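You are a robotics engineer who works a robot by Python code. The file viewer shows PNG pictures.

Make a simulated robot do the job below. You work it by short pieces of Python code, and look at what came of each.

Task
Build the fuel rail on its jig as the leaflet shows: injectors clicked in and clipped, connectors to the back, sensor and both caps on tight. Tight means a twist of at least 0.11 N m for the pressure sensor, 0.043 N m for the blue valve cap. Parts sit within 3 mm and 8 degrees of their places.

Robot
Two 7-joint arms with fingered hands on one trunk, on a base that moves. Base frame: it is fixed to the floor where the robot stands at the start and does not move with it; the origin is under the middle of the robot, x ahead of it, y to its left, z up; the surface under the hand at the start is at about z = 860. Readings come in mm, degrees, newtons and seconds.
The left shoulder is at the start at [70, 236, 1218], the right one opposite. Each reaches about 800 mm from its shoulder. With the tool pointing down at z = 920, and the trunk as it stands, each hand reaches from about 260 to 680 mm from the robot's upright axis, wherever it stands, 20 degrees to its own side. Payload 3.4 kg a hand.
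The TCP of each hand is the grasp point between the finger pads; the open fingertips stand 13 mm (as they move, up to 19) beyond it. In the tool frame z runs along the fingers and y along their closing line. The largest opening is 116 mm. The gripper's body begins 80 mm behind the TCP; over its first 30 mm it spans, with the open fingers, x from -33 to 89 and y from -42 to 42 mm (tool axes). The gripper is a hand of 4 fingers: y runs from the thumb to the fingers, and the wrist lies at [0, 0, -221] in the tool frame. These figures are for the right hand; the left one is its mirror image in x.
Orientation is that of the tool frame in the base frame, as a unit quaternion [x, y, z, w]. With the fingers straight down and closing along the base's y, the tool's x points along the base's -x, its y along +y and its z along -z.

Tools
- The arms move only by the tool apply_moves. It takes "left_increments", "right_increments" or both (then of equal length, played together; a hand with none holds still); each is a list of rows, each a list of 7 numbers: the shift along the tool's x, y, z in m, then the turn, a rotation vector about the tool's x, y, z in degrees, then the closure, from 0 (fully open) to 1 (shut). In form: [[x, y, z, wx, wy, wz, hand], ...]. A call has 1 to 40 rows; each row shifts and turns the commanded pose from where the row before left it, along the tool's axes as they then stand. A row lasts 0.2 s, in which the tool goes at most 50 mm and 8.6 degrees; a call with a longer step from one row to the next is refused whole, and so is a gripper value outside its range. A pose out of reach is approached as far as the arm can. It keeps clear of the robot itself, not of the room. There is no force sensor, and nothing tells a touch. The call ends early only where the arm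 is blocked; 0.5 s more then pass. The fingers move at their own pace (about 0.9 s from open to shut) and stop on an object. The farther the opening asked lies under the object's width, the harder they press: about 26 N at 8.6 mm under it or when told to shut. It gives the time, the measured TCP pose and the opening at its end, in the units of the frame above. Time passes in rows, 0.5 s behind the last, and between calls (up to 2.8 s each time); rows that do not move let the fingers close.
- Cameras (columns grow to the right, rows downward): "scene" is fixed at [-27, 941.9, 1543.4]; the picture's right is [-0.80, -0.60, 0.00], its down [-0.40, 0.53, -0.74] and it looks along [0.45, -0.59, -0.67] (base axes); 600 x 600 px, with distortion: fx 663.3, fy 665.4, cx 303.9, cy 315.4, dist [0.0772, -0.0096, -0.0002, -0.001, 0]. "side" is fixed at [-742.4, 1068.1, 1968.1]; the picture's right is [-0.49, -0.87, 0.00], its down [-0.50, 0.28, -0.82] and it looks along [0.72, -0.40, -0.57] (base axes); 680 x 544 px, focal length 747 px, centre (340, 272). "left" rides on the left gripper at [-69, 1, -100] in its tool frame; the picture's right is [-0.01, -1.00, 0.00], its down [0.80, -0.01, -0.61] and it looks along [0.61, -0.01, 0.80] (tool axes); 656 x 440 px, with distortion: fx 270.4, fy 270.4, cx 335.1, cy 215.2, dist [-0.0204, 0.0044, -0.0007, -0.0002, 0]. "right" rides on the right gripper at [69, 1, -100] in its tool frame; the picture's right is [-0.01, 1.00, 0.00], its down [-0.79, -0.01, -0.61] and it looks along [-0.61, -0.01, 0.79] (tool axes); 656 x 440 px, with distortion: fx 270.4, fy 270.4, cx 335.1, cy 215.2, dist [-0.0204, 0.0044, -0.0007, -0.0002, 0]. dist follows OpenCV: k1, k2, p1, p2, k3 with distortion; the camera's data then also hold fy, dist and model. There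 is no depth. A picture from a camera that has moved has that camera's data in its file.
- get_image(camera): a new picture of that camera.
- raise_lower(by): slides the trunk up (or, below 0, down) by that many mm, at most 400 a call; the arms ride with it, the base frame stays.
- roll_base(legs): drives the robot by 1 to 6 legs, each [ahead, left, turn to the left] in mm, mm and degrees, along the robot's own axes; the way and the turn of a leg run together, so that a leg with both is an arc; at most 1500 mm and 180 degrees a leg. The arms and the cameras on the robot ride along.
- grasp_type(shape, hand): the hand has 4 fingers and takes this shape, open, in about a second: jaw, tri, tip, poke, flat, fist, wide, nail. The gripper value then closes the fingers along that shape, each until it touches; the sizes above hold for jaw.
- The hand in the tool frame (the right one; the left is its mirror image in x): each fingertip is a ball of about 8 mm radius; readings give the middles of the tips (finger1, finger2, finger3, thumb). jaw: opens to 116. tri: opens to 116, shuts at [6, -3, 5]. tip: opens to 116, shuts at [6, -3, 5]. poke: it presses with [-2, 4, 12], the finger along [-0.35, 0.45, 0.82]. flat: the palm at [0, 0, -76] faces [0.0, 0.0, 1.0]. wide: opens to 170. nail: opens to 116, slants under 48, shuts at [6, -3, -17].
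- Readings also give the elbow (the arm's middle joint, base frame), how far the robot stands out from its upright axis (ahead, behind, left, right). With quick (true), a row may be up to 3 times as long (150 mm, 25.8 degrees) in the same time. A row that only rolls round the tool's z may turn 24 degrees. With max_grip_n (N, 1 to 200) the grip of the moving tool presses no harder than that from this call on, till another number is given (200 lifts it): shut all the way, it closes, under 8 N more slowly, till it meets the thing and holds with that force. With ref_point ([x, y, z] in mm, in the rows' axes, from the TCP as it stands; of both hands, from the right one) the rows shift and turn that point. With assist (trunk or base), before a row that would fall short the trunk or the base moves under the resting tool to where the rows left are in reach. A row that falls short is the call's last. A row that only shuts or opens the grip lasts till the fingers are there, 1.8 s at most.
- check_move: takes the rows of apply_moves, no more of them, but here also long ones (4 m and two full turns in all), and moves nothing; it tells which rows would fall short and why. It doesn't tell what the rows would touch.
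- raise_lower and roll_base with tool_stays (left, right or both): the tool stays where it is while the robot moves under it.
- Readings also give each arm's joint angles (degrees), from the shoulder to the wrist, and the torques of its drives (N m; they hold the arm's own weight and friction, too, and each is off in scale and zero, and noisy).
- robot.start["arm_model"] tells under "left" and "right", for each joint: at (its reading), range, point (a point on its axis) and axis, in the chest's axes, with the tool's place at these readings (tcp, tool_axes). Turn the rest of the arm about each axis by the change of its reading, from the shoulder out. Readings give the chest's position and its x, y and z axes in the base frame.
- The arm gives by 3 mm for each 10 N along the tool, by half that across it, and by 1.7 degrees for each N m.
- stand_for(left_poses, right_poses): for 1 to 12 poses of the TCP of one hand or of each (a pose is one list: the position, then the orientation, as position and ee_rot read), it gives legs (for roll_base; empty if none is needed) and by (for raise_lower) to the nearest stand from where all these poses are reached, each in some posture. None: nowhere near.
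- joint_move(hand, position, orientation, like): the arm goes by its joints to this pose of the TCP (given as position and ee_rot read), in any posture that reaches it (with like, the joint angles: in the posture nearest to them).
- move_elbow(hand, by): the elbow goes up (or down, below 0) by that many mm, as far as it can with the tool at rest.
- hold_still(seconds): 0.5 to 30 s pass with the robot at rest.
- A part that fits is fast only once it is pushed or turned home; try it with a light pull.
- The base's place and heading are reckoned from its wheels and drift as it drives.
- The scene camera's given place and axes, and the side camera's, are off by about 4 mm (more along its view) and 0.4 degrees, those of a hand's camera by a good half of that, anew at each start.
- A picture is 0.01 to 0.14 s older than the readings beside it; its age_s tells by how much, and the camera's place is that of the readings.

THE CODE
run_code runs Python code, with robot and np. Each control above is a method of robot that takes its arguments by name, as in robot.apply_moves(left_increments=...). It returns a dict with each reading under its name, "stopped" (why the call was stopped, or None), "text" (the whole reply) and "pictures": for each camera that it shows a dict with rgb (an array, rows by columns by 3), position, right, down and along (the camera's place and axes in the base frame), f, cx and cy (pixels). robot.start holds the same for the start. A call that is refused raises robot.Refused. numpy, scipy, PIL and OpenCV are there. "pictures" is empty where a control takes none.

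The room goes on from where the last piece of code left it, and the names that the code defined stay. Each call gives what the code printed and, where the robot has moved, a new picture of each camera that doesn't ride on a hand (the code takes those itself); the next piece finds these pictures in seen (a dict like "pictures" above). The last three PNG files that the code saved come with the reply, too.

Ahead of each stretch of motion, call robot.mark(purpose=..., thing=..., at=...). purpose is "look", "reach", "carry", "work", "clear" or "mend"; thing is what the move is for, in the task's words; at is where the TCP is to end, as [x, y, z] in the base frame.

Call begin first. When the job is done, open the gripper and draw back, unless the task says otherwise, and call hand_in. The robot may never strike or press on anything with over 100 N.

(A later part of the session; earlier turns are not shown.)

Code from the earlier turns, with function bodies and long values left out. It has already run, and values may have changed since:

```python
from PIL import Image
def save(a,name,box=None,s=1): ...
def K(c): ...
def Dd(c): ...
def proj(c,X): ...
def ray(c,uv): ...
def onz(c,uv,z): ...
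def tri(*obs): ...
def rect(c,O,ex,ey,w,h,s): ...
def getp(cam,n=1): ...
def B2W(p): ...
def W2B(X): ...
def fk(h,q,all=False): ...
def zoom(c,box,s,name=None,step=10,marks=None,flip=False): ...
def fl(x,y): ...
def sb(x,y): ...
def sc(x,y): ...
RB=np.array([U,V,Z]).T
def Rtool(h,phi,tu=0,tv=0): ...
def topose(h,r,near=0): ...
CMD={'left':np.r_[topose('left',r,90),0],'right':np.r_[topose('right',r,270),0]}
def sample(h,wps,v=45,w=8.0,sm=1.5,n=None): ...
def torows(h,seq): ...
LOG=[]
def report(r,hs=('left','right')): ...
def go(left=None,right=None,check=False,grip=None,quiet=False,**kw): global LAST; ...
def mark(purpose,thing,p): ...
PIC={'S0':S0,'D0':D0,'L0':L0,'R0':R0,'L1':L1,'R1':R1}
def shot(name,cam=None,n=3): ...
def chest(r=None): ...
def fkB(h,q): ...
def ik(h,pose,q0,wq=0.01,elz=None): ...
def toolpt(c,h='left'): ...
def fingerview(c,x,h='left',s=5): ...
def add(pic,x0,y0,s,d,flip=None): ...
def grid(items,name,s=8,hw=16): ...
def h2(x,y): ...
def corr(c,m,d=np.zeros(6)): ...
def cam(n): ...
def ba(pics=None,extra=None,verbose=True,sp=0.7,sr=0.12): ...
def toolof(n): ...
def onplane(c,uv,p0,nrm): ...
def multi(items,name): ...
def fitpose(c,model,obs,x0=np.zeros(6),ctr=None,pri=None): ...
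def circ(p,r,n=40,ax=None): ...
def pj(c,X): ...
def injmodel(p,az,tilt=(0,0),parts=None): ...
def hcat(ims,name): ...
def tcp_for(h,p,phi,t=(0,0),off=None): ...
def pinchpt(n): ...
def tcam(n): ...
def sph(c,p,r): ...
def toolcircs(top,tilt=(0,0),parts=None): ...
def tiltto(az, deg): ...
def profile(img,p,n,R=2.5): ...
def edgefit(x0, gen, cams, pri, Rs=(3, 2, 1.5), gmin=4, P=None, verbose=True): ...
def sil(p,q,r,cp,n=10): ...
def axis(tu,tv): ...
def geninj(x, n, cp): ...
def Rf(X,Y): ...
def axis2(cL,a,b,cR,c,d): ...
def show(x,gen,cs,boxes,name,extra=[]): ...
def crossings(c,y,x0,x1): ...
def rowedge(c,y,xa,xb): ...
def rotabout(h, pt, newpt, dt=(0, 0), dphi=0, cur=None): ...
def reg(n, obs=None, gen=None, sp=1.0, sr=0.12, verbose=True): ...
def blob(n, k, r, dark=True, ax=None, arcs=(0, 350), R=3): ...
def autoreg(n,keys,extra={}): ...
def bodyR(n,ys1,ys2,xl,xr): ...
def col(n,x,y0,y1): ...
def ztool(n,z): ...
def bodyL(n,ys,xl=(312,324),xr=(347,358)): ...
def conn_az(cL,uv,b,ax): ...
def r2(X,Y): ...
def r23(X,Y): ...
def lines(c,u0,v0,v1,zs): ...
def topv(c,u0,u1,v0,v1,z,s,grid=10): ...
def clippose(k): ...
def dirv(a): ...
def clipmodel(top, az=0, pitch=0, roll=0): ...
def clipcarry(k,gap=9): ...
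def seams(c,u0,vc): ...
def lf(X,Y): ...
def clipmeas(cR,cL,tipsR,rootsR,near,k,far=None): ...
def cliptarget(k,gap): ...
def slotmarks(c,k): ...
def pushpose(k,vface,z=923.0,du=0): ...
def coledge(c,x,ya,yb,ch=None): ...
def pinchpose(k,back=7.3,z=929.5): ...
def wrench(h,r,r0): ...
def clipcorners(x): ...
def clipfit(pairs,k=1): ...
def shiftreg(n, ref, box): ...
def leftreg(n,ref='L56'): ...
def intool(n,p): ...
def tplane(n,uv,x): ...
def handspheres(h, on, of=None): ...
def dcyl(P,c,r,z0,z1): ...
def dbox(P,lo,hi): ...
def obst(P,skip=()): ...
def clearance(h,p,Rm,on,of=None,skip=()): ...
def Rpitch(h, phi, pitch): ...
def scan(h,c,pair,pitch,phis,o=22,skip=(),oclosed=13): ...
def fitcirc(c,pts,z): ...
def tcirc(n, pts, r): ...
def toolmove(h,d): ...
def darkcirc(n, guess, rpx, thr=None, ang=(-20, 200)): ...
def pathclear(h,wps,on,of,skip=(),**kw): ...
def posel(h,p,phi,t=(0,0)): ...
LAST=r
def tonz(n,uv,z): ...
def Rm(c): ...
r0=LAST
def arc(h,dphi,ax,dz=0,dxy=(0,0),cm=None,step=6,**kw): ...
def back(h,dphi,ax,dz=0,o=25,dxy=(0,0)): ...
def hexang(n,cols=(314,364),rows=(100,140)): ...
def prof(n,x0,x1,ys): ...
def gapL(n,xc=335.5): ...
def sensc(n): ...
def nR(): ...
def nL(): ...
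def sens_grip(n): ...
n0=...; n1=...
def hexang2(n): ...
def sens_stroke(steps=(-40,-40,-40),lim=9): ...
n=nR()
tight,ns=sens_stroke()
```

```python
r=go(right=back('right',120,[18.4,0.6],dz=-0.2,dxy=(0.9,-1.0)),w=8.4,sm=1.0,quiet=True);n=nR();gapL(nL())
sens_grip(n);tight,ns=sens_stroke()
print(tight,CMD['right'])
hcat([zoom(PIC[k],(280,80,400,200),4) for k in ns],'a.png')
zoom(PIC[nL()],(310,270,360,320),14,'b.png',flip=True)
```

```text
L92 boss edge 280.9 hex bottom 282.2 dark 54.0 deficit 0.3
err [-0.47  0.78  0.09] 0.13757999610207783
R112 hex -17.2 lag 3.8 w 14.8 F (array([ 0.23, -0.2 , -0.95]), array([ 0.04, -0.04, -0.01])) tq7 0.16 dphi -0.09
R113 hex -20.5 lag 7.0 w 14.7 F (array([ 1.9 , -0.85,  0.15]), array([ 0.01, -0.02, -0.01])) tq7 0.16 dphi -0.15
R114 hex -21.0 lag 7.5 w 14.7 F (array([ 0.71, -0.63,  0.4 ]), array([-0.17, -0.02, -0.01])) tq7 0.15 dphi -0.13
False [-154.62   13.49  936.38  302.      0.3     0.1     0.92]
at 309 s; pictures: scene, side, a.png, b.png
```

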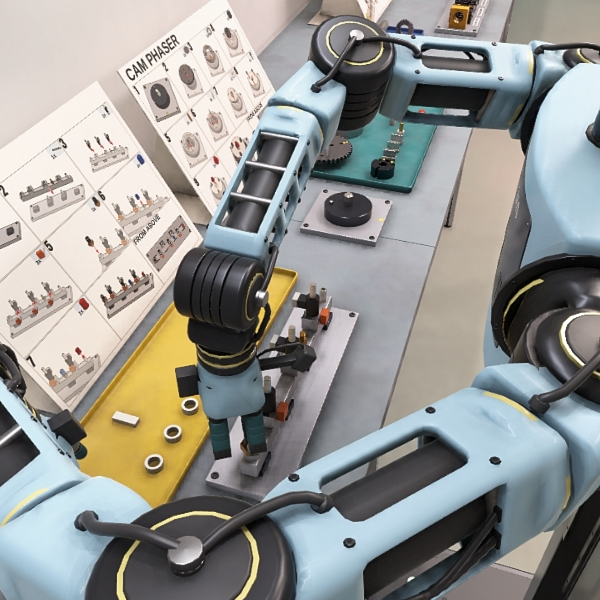

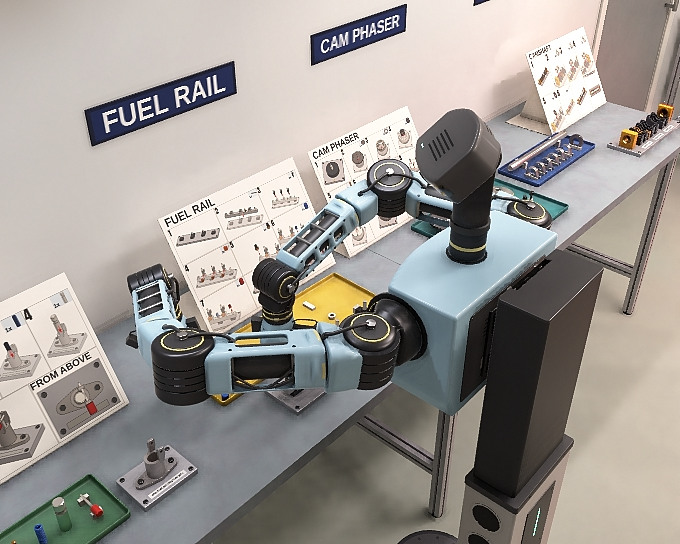

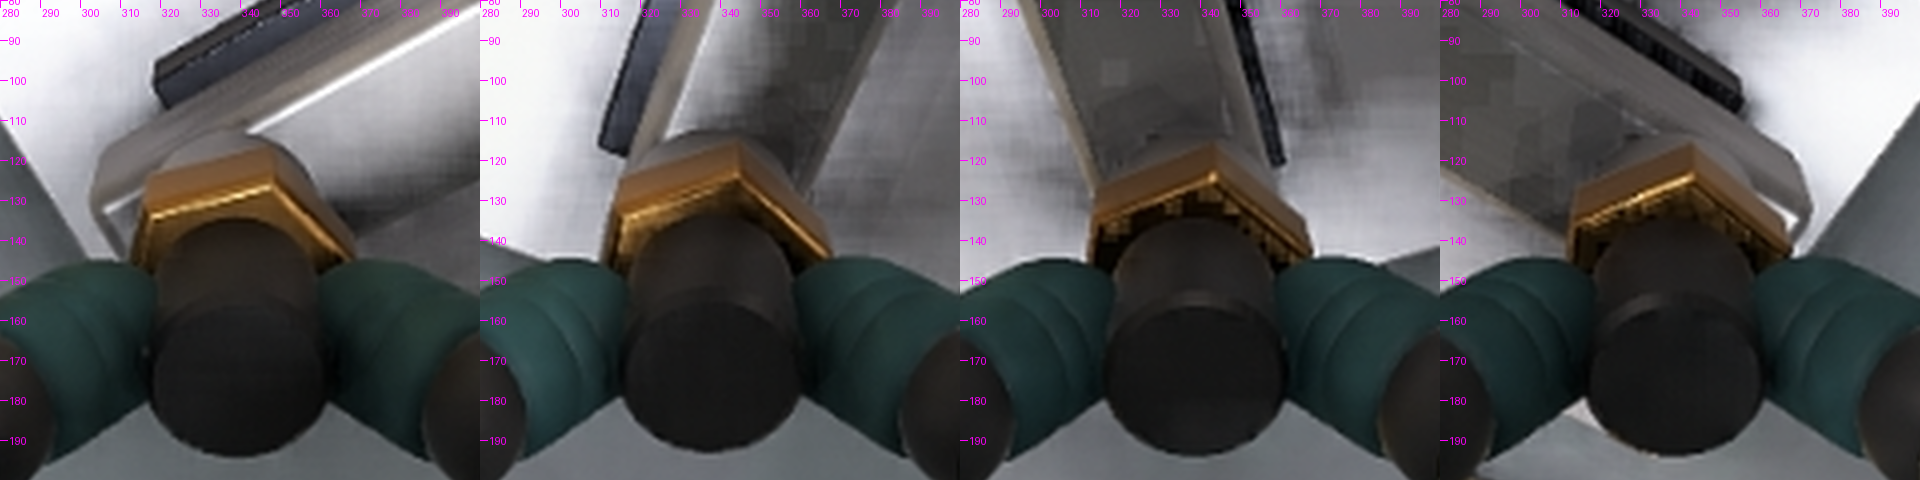

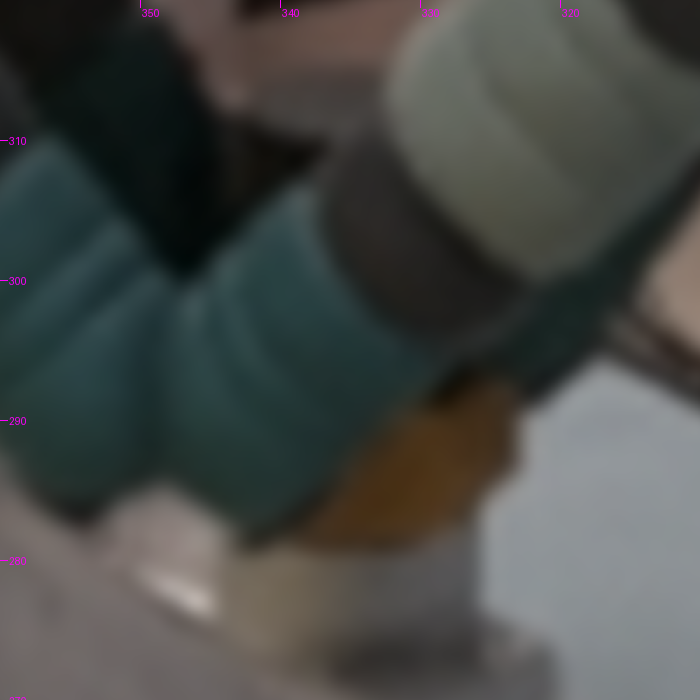

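```python
r=go(right=back('right',120,[18.4,0.6],dz=0.2,dxy=(1.2,-1.0)),w=8.4,sm=1.0,quiet=True);n=nR();gapL(nL())
sens_grip(n);tight,ns=sens_stroke()
print(tight,CMD['right'])
hcat([zoom(PIC[k],(280,80,400,200),4) for k in ns],'a.png')
zoom(PIC[nL()],(310,270,360,320),14,'b.png',flip=True)
```

```text
L94 boss edge 281.8 hex bottom 283.4 dark 51.0 deficit 0.16
err [-0.41 -0.49  2.03] 0.229354394640092
R117 hex -23.8 lag 3.2 w 15.2 F (array([ 1.64,  0.91, -4.09]), array([-0.  , -0.03, -0.02])) tq7 0.17 dphi 0.07
R118 hex -23.0 lag 2.5 w 15.5 F (array([ 2.  , -1.57, -3.27]), array([-0.08, -0.01, -0.02])) tq7 0.16 dphi -0.07
R119 hex -23.8 lag 3.2 w 15.5 F (array([ 1.27, -2.66, -3.1 ]), array([-0.2 ,  0.02, -0.04])) tq7 0.18 dphi -0.13
False [-155.28   13.59  934.36  302.      0.3     0.1     0.92]
at 319 s; pictures: scene, side, a.png, b.png
```

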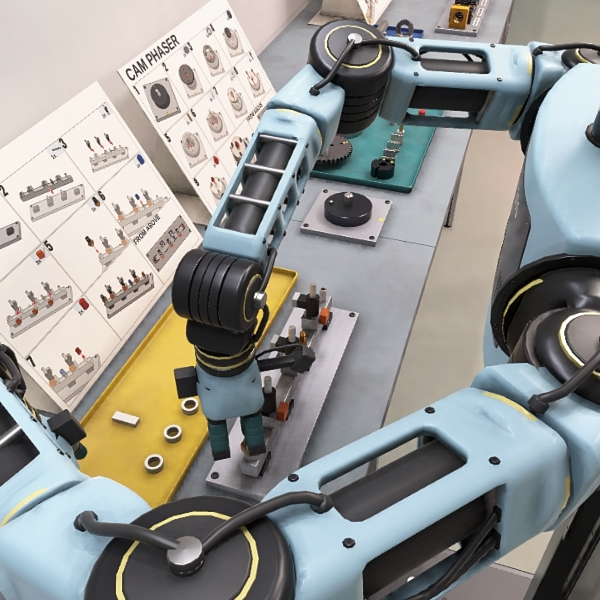

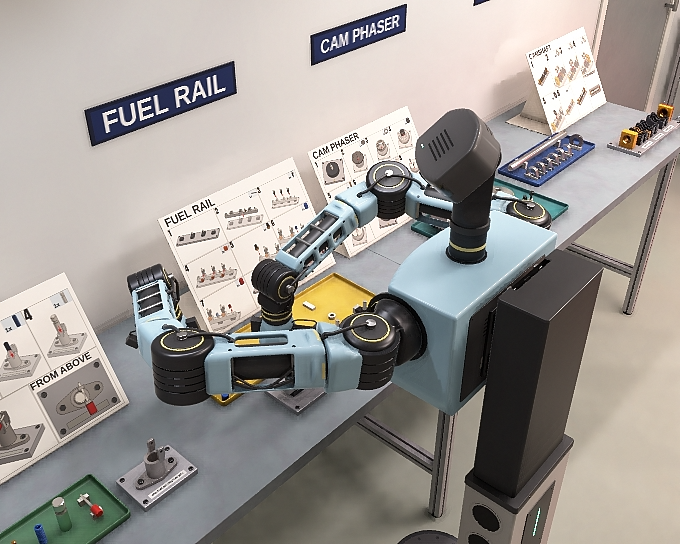

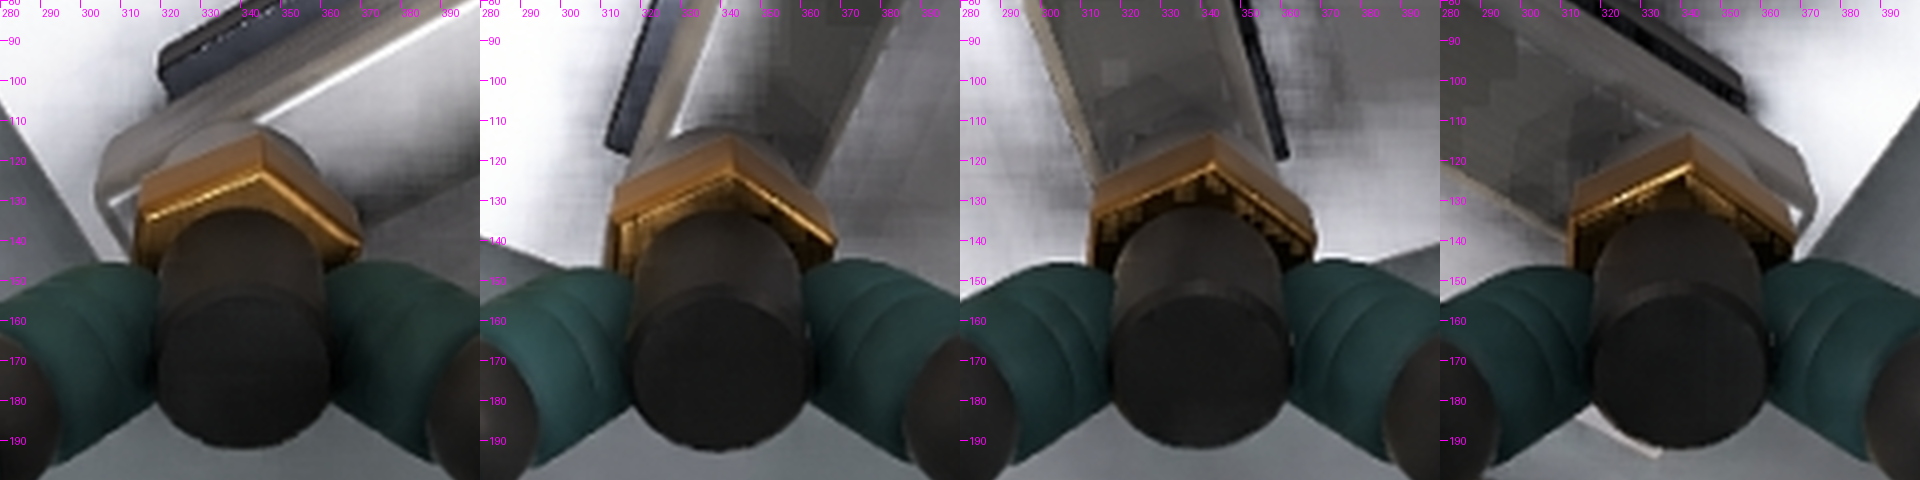

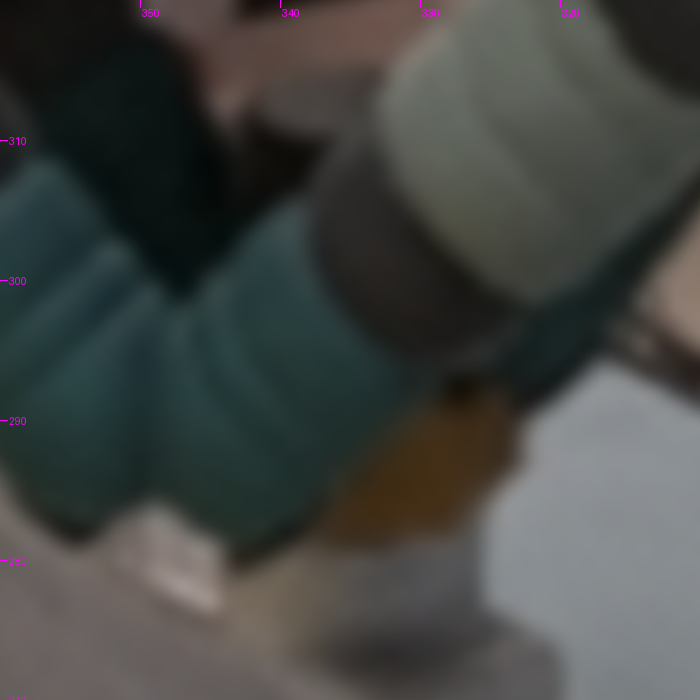

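```python
r=go(right=back('right',120,[18.4,0.6],dz=1.0,dxy=(1.2,-1.0)),w=8.4,sm=1.0,quiet=True);n=nR();nl=nL();gapL(nl)
names=['L78','L80','L82','L84','L85','L86','L87','L90','L92','L94',nl]
ims=[zoom(PIC[k],(320,268,352,302),9,flip=True) for k in names]
W_=Image.new('RGB',(ims[0].width*6,ims[0].height*2))
for i,im in enumerate(ims): W_.paste(im,((i%6)*im.width,(i//6)*im.height))
W_.save('a.png')
for k in names: print(k,shiftreg(k,'L78',(290,222,362,262))[0],shiftreg(k,'L78',(318,256,348,279))[0])
for k in ['R78','R81','R84','R88','R92','R96','R100','R105','R110','R115',n]: print(k,round(hexang2(k),1),sensc(k)[0],PIC[k]['meas'][2],round(PIC[k]['meas'][2]-sensc(k)[0][2],1))
```

```text
L96 boss edge 281.2 hex bottom 282.9 dark 42.0 deficit 0.06
L78 [-0. -0.] [-0.  0.]
L80 [-0.13 -0.04] [-0.21  0.06]
L82 [ 0.05 -0.12] [ 0.61 -0.47]
L84 [ 0.16 -0.15] [ 1.07 -0.49]
L85 [ 0.07 -0.11] [ 0.62 -0.53]
L86 [ 0.01 -0.05] [ 0.11 -0.07]
L87 [-0.04 -0.02] [-0.2  0. ]
L90 [ 0.06 -0.05] [ 0.44 -0.39]
L92 [ 0.06 -0.08] [ 0.56 -0.44]
L94 [-0.12 -0.06] [-0.11 -0.18]
L96 [-0.1  -0.08] [-0.22 -0.02]
R78 -3.5 [19.78  2.97 -6.33] 943.2 949.5
R81 -4.5 [18.86  0.39 -8.14] 939.3 947.4
R84 -7.5 [20.69  0.54 -4.72] 943.2 947.9
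R88 -7.5 [19.02  2.09 -7.36] 940.4 947.8
R92 -10.0 [18.9  -0.07 -4.48] 941.7 946.2
R96 -9.8 [18.06  1.25 -5.16] 941.6 946.8
R100 -14.5 [19.99  2.16 -6.55] 940.8 947.3
R105 -13.5 [19.32  0.85 -4.69] 941.2 945.9
R110 -13.2 [19.03  1.68 -5.91] 939.9 945.8
R115 -20.2 [19.09  0.41 -3.97] 940.5 944.5
R120 -22.8 [20.1   2.   -6.51] 939.7 946.2
at 323 s; pictures: scene, side, a.png
```

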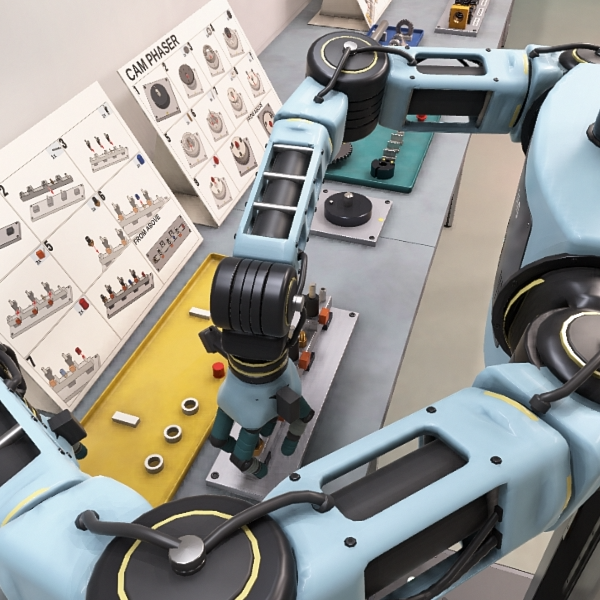

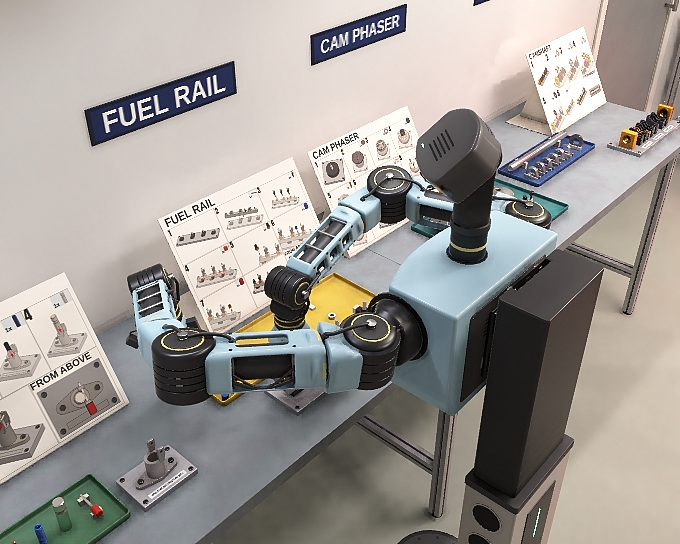

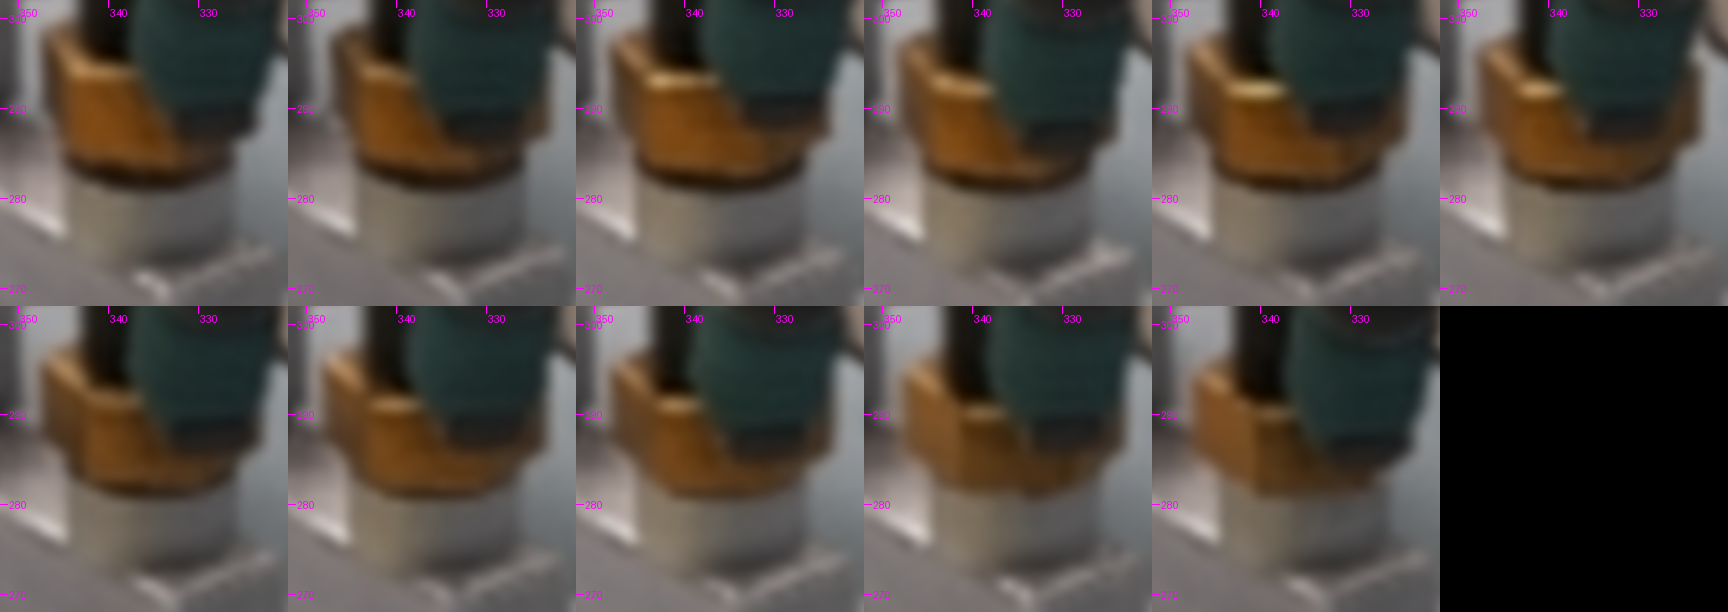

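```python
sens_grip(n);tight,ns=sens_stroke()
if not tight:
    r=go(right=back('right',120,[18.4,0.6],dz=0.2,dxy=(1.2,-1.0)),w=8.4,sm=1.0,quiet=True);n=nR();nl=nL();gapL(nl)
    sens_grip(n);tight,ns=sens_stroke()
print(tight,CMD['right'])
hcat([zoom(PIC[k],(280,80,400,200),4) for k in ns],'a.png')
zoom(PIC[nL()],(310,270,360,320),14,'b.png',flip=True)
```

```text
err [ 0.6   1.1  -0.51] 0.07280452253372616
R122 hex -22.0 lag -0.5 w 15.1 F (array([-0.61, -0.53,  0.02]), array([ 0.01, -0.03,  0.01])) tq7 0.14 dphi -0.24
R123 hex -22.5 lag 0.0 w 15.1 F (array([ 3.26, -1.11, -0.13]), array([-0.06,  0.02,  0.04])) tq7 0.1 dphi -0.31
R124 hex -24.2 lag 1.8 w 15.1 F (array([ 0.71, -1.32,  3.15]), array([-0.15, -0.02,  0.02])) tq7 0.12 dphi -0.23
L97 boss edge 281.1 hex bottom 282.9 dark 46.0 deficit 0.11
err [-0.44 -0.67 -0.31] 0.09940820922331639
R127 hex 10.8 lag 25.2 w 13.9 F (array([ 3.13,  0.77, -1.2 ]), array([ 0.03, -0.02, -0.09])) tq7 0.25 dphi -0.09
True [-162.35   -9.12  935.31  382.      0.3     0.1     0.92]
at 337 s; pictures: scene, side, a.png, b.png
```

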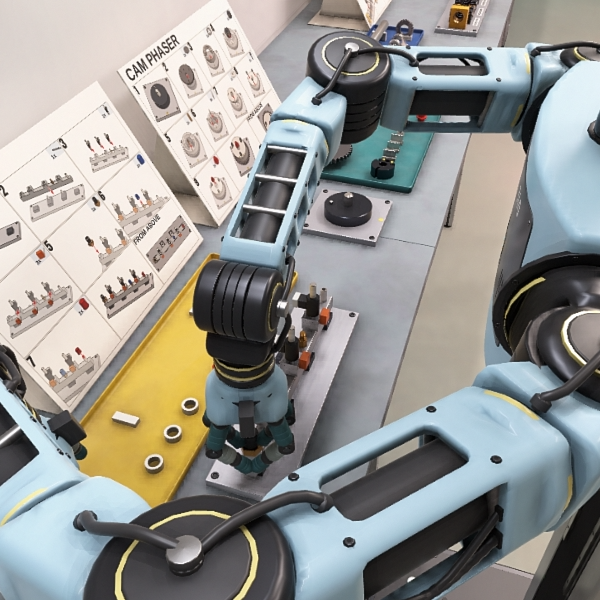

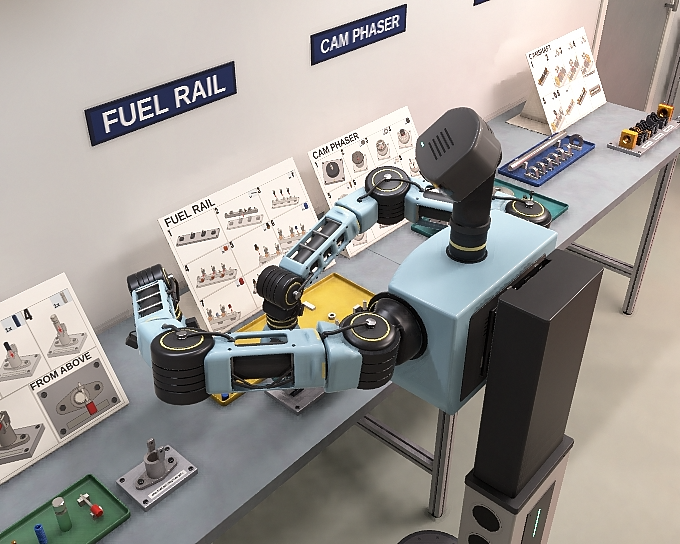

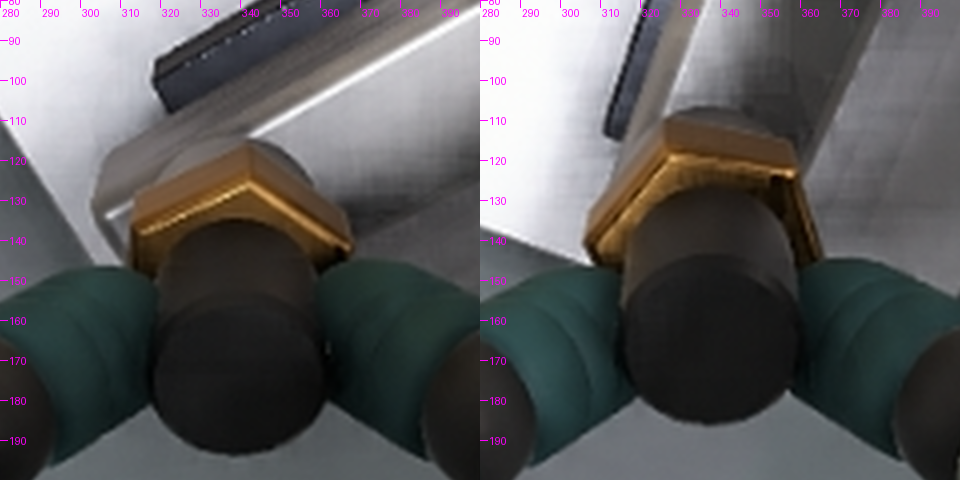

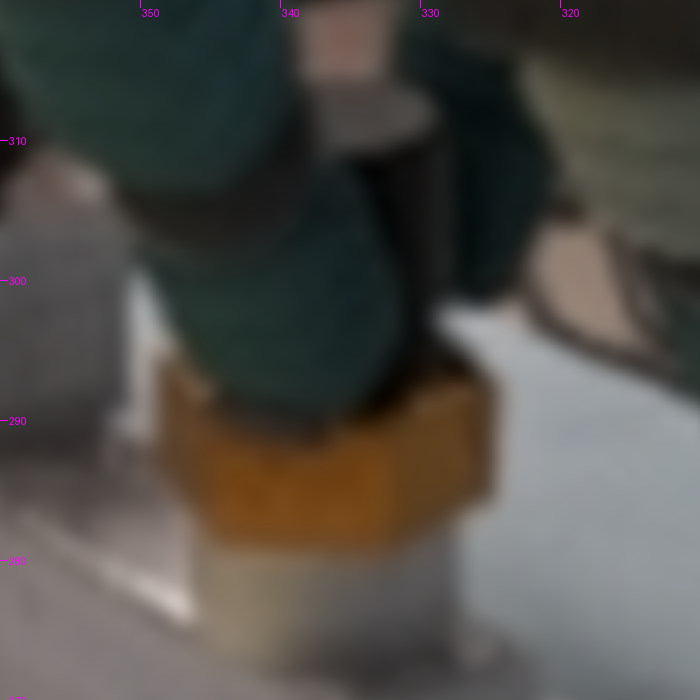

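```python
x=np.array([21.2,0.3]);cm=CMD['right'].copy()
cen=cm[:3]+toolmove('right',[*x,0]);print(cen)
print(LAST['right_joint torques'],[ (l[0]['right'][3],l[1]['right_joint torques'][6]) for l in LOG[-14:]])
pH=tcp_for('right',[cen[0],cen[1],921.3],401.2,t=cm[4:6],off=[18.6,0.8,5])
wp=[dict(o=33,n=1.8),dict(p=pH+[0,0,6],phi=401.2),dict(p=pH,v=3)]
print(pH,pathclear('right',wp,33,33,skip=('sensor',)))
mark('reach','pressure sensor: hex flats',pH)
r=go(right=wp,sm=1.0);n=nR();nl=nL();rfree=r
zoom(PIC[n],(280,90,400,220),7,'a.png');print(hexang2(n))
zoom(PIC[nl],(310,262,365,320),14,'b.png',flip=True)
```

```text
[-142.59   -1.45  935.31]
[15.58, 1.9, 4.07, -1.41, -0.17, 0.79, 0.25] [(np.float64(302.0), 0.15), (np.float64(422.0), 0.06), (np.float64(422.0), 0.12), (np.float64(382.0), 0.17), (np.float64(342.0), 0.16), (np.float64(302.0), 0.18), (np.float64(422.0), 0.11), (np.float64(422.0), 0.12), (np.float64(382.0), 0.14), (np.float64(342.0), 0.1), (np.float64(302.0), 0.12), (np.float64(422.0), 0.1), (np.float64(422.0), 0.13), (np.float64(382.0), 0.25)]
[-157.1   -13.13  926.26] (np.float64(6.946971341329917), 'rail', 7)
right meas [-158.27  -13.73  932.5   401.07    0.      0.  ] m-cmd [-1.17 -0.6   6.24 -0.13 -0.3  -0.1 ] open 33.9 
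   q [94.8, -12.7, -105.4, 82.4, -83.0, 74.3, 52.9] tq [14.65, 0.88, 5.26, -0.76, -0.11, -0.02, 0.16]
t 339.4 stopped None chest [13.7, 361.8, 1219.6]
30.750000000000004
at 339 s; pictures: scene, side, a.png, b.png
```

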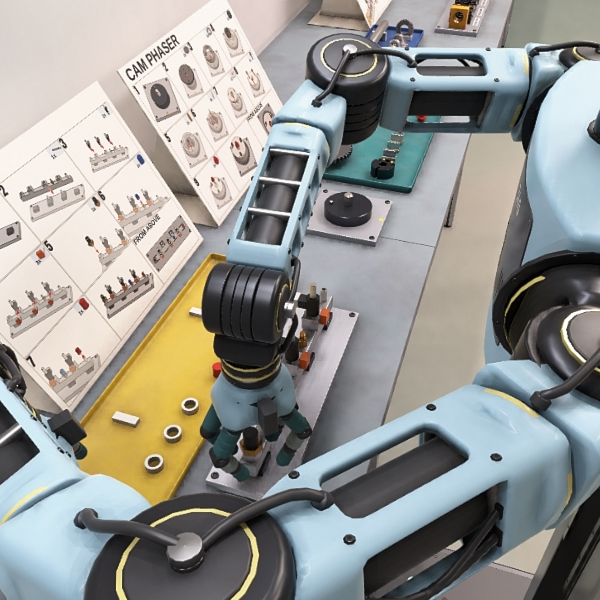

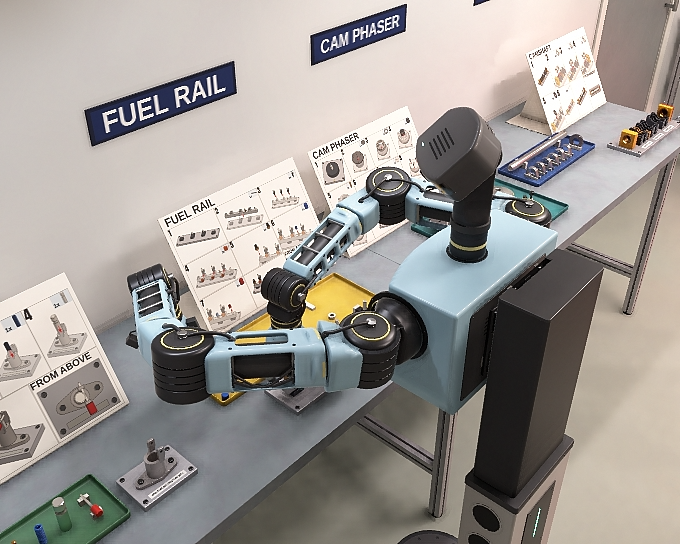

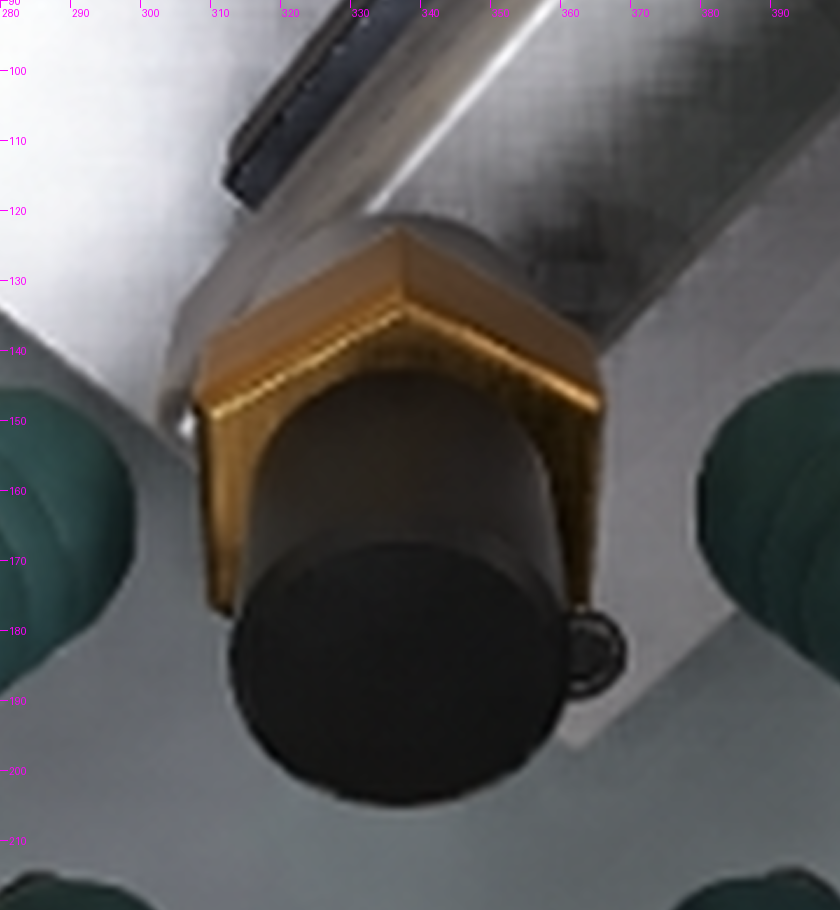

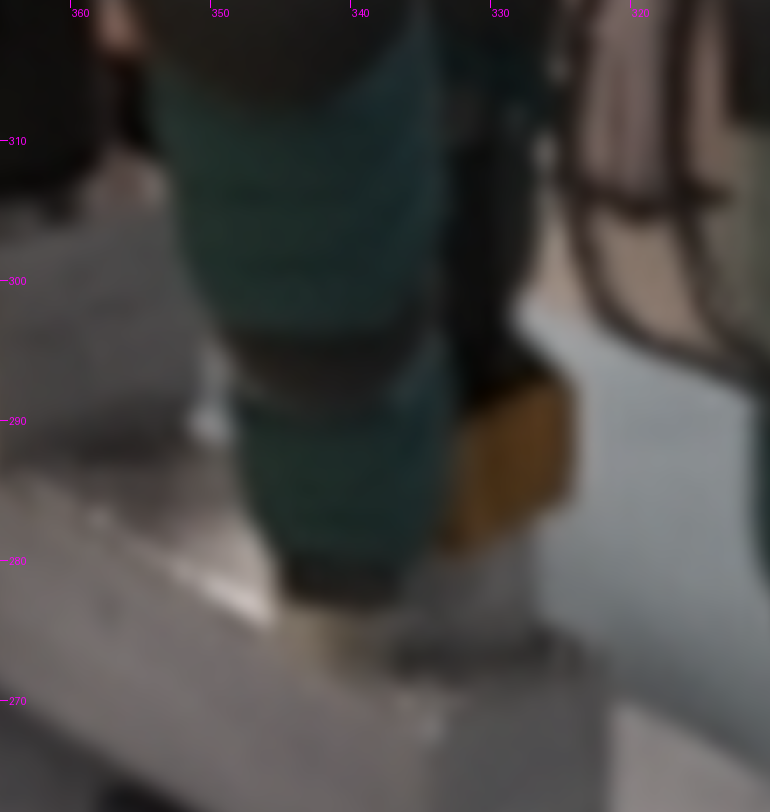

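```python
for z in (4,6,8,10):
    a,b,c_,d_=[tonz(n,p,z) for p in [(308.2,148.5),(366.3,147.5),(310,177.5),(364.2,177)]];print(z,np.linalg.norm(a-b),np.linalg.norm(c_-d_),(a+b+c_+d_)/4)
print(tcirc(n,[(312.7,184),(337.5,205),(320,199),(354.5,199),(360.8,187)],9.05))
print('ref R84',[np.linalg.norm(tonz('R84',(307.8,152.5),z)-tonz('R84',(368.8,144.5),z)) for z in (12,14,16)])
for l in LOG[-30:]: print(l[0]['right'][2:4],round(l[1]['right_position'][2]-l[0]['right'][2],1),l[1]['chest position'],l[1]['right_joint torques'][0])
```

```text
4 23.240888450627097 23.285511250109902 [18.9  -0.07  4.  ]
6 23.696018077632694 23.741514731750083 [17.9  -0.06  6.  ]
8 24.15114770463829 24.197518213390268 [16.9  -0.05  8.  ]
10 24.606277331643877 24.653521695030445 [15.91 -0.04 10.  ]
(array([ 17.26,  -0.23, -11.  ]), np.float64(0.1263011021642786))
ref R84 [np.float64(26.572427850847145), np.float64(27.05499849009113), np.float64(27.53756912933511)]
[939.27 302.  ] 1.7 [16.0, 362.2, 1220.5] 15.1
[939.4 422. ] 1.4 [13.6, 360.5, 1220.1] 15.43
[939.84 422.  ] 0.9 [13.7, 360.6, 1220.1] 15.78
[939.7 382. ] 1.6 [13.7, 360.7, 1219.6] 14.89
[939.57 342.  ] 1.4 [13.7, 360.6, 1219.6] 15.64
[939.41 302.  ] 1.8 [15.1, 361.6, 1219.7] 16.69
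[938.74 422.  ] 2.5 [15.2, 360.3, 1220.8] 14.35
[937.69 422.  ] 2.1 [15.0, 360.5, 1220.9] 15.42
[937.55 382.  ] 1.4 [14.2, 361.2, 1220.2] 16.17
[937.42 342.  ] 2.5 [14.1, 361.3, 1220.3] 16.11
[937.25 302.  ] 1.9 [14.4, 360.9, 1220.2] 16.1
[936.89 422.  ] 3.0 [15.0, 361.0, 1221.1] 15.88
[936.81 422.  ] 3.1 [15.0, 361.3, 1221.1] 15.65
[936.67 382.  ] 3.8 [14.9, 361.3, 1221.1] 15.01
[936.54 342.  ] 2.7 [14.8, 361.5, 1220.2] 16.04
[936.38 302.  ] 3.0 [14.9, 360.7, 1216.8] 15.64
[936.41 422.  ] 4.1 [14.6, 360.4, 1216.8] 14.49
[934.79 422.  ] 3.6 [12.3, 361.3, 1216.7] 15.63
[934.65 382.  ] 3.8 [12.1, 361.5, 1216.7] 14.98
[934.52 342.  ] 4.4 [14.6, 361.2, 1216.2] 14.54
[934.36 302.  ] 5.3 [15.0, 361.0, 1216.2] 13.6
[935.19 422.  ] 4.5 [13.5, 360.3, 1216.1] 14.43
[935.59 422.  ] 4.4 [13.7, 360.6, 1216.0] 15.76
[935.46 382.  ] 2.3 [13.8, 360.5, 1216.1] 15.92
[935.32 342.  ] 3.6 [14.1, 361.4, 1218.9] 16.17
[935.16 302.  ] 3.3 [14.9, 361.3, 1219.1] 15.97
[935.19 422.  ] 2.8 [14.4, 360.6, 1219.1] 15.61
[935.44 422.  ] 5.2 [14.6, 360.5, 1219.1] 15.27
[935.31 382.  ] 4.8 [13.2, 362.8, 1218.7] 15.58
[926.26 401.2 ] 6.2 [13.7, 361.8, 1219.6] 14.65
at 339 s; pictures: none, as the robot has not moved
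```

```python
CMD['right'][2]+=5.5
r=go(right=[dict(d=toolmove('right',[-1.2,-0.8,7.3]),o=30,v=4)],sm=0.8);rfree=r;n0=nR()
r=go(right=[dict(o=14,n=1.5)],sm=0.5);rg=r;n1=nR();nl=nL();print(r['right_fingertips'])
hcat([zoom(PIC[k],(280,100,400,230),7) for k in [n0,n1]],'a.png');print(hexang2(n0),hexang2(n1))
zoom(PIC[nl],(310,262,365,320),14,'b.png',flip=True)
```

```text
right meas [-159.34  -12.52  923.8   400.82    0.06    0.1 ] m-cmd [-0.79  0.76 -0.67 -0.38 -0.24 -0.  ] open 27.7 
   q [94.0, -13.3, -106.2, 81.6, -83.5, 73.6, 52.8] tq [14.75, 0.87, 5.08, -1.03, -0.01, 0.08, 0.16]
t 340.5 stopped None chest [13.7, 361.7, 1219.6]
right meas [-161.81  -14.21  924.2   401.18   -0.25    0.03] m-cmd [-3.27 -0.93 -0.27 -0.02 -0.55 -0.07] open 21.2 
   q [93.9, -13.3, -106.2, 81.6, -83.5, 73.5, 52.7] tq [16.7, 2.47, 4.42, -1.36, -0.53, 0.77, 0.14]
t 341.8 stopped None chest [12.9, 360.8, 1219.9]
[[18.9, 18.0, 4.1], [-18.5, 4.8, -0.8], [-19.8, -5.3, -1.3], [19.3, -17.7, 4.4]]
-29.25 -29.500000000000004
at 342 s; pictures: scene, side, a.png, b.png
```

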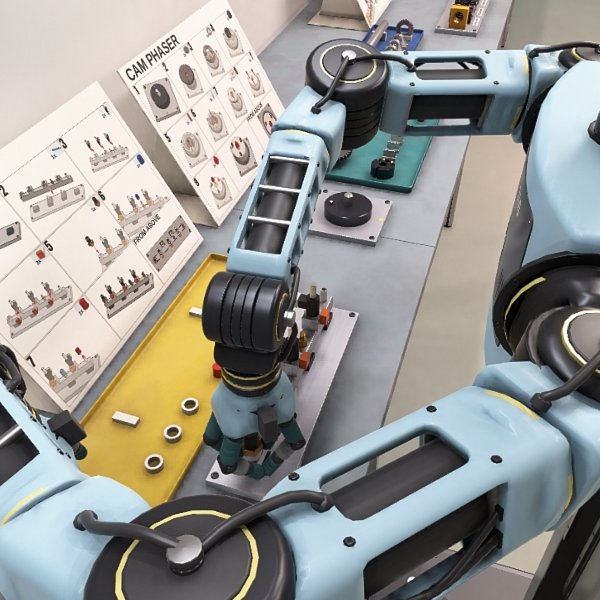

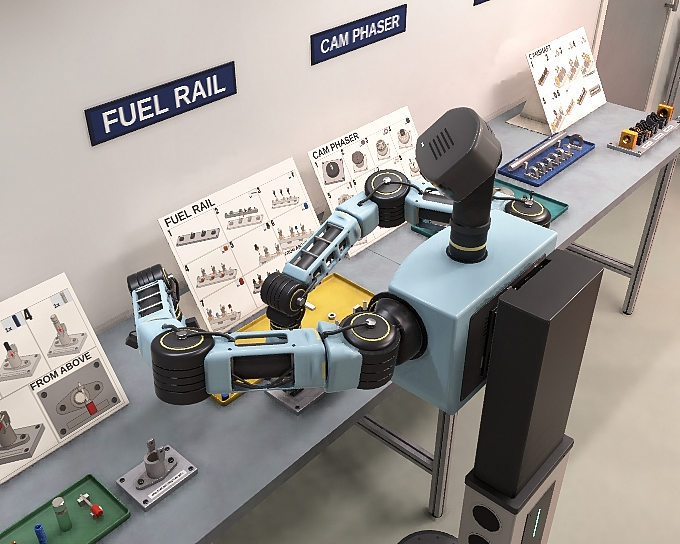

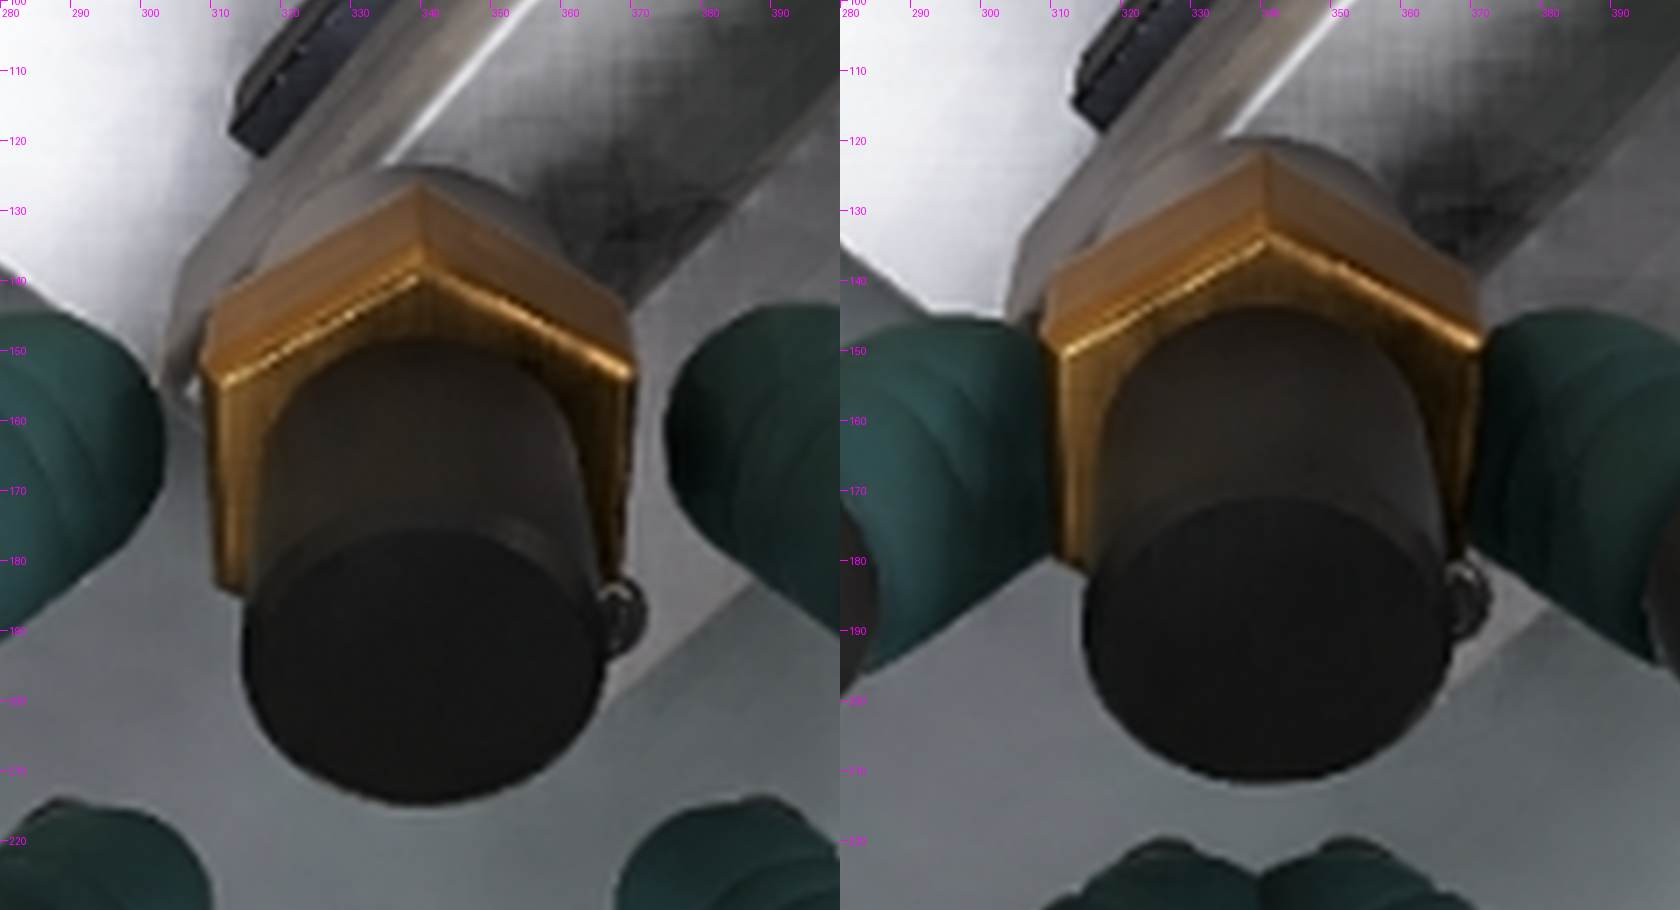

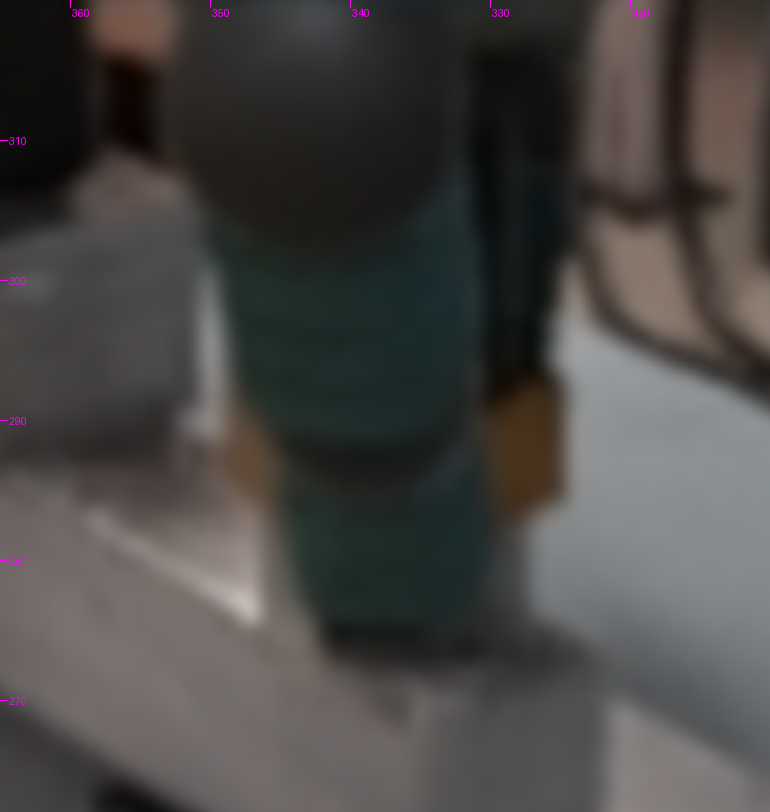

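```python
rs=[robot.get_image(camera='right') for _ in range(4)]
for q in rs: print(q.get('right_joint torques'),q.get('time'))
def avgtq(h,n=12):
    T=[];q=None
    for _ in range(n):
        q=robot.get_image(camera=h);T.append(q[h+'_joint torques'])
    q={k:v for k,v in q.items() if k!='pictures'};q[h+'_joint torques']=np.mean(T,0);q['sd']=np.std(T,0);return q
def twist(h,r,r0,ax):
    q=np.array(r[h+'_joint angles']);c,Rc=chest(r);p,R,pts,axs=fk(h,q,True);p=p+R@np.asarray(ax,float)
    J=np.array([np.r_[np.cross(a,p-pt)/1000,a] for a,pt in zip(axs,pts)])
    d=np.array(r[h+'_joint torques'])-np.array(r0[h+'_joint torques']);w=1/np.array([.7,.7,.5,.35,.06,.06,.015])
    Wm=RB.T@Rc;A_=np.vstack([J*w[:,None],np.c_[np.zeros((3,3)),np.diag([1/.1,1/.1,1/5])@Wm]]);x=np.linalg.lstsq(A_,np.r_[d*w,0,0,0],rcond=None)[0]
    return (Wm@x[:3]).round(1),(Wm@x[3:]).round(3)
```

```text
None None
None None
None None
None None
at 342 s; pictures: none, as the robot has not moved
```

```python
rz=dict(rfree);rz['right_joint torques']=list(rfree['right_joint torques']);rz['right_joint torques'][6]=0.125
mark('work','pressure sensor: tighten',CMD['right'][:3])
print('gripped',twist('right',rg,rz,[18.6,0.8,5]))
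r=go(right=arc('right',-12,[18.8,0.8],dxy=(-1.0,-0.6),w=4),sm=0.8);n2=nR()
print(twist('right',r,rz,[18.6,0.8,5]),hexang2(n2),r['right_fingertips'])
hcat([zoom(PIC[k],(280,100,400,230),7) for k in [n1,n2]],'a.png')
```

```text
gripped (array([2.8, 2.2, 2.1]), array([ 0.05,  0.  , -0.01]))
right meas [-164.54  -10.11  924.2   389.62   -0.19    0.31] m-cmd [-2.87  0.46 -0.29  0.42 -0.49  0.21] open 20.7 
   q [94.0, -13.8, -106.3, 80.6, -83.2, 73.2, 63.6] tq [15.66, 1.66, 3.48, -0.64, 0.24, 1.23, 0.31]
t 343.1 stopped None chest [12.9, 362.0, 1218.5]
(array([ 5.1, -0.8,  0.9]), array([ 0.02, -0.  , -0.13])) 19.25 [[18.8, 17.2, 3.8], [-18.8, 4.7, -0.3], [-18.8, -4.9, 0.7], [17.0, -17.7, 3.9]]
at 343 s; pictures: scene, side, a.png
```

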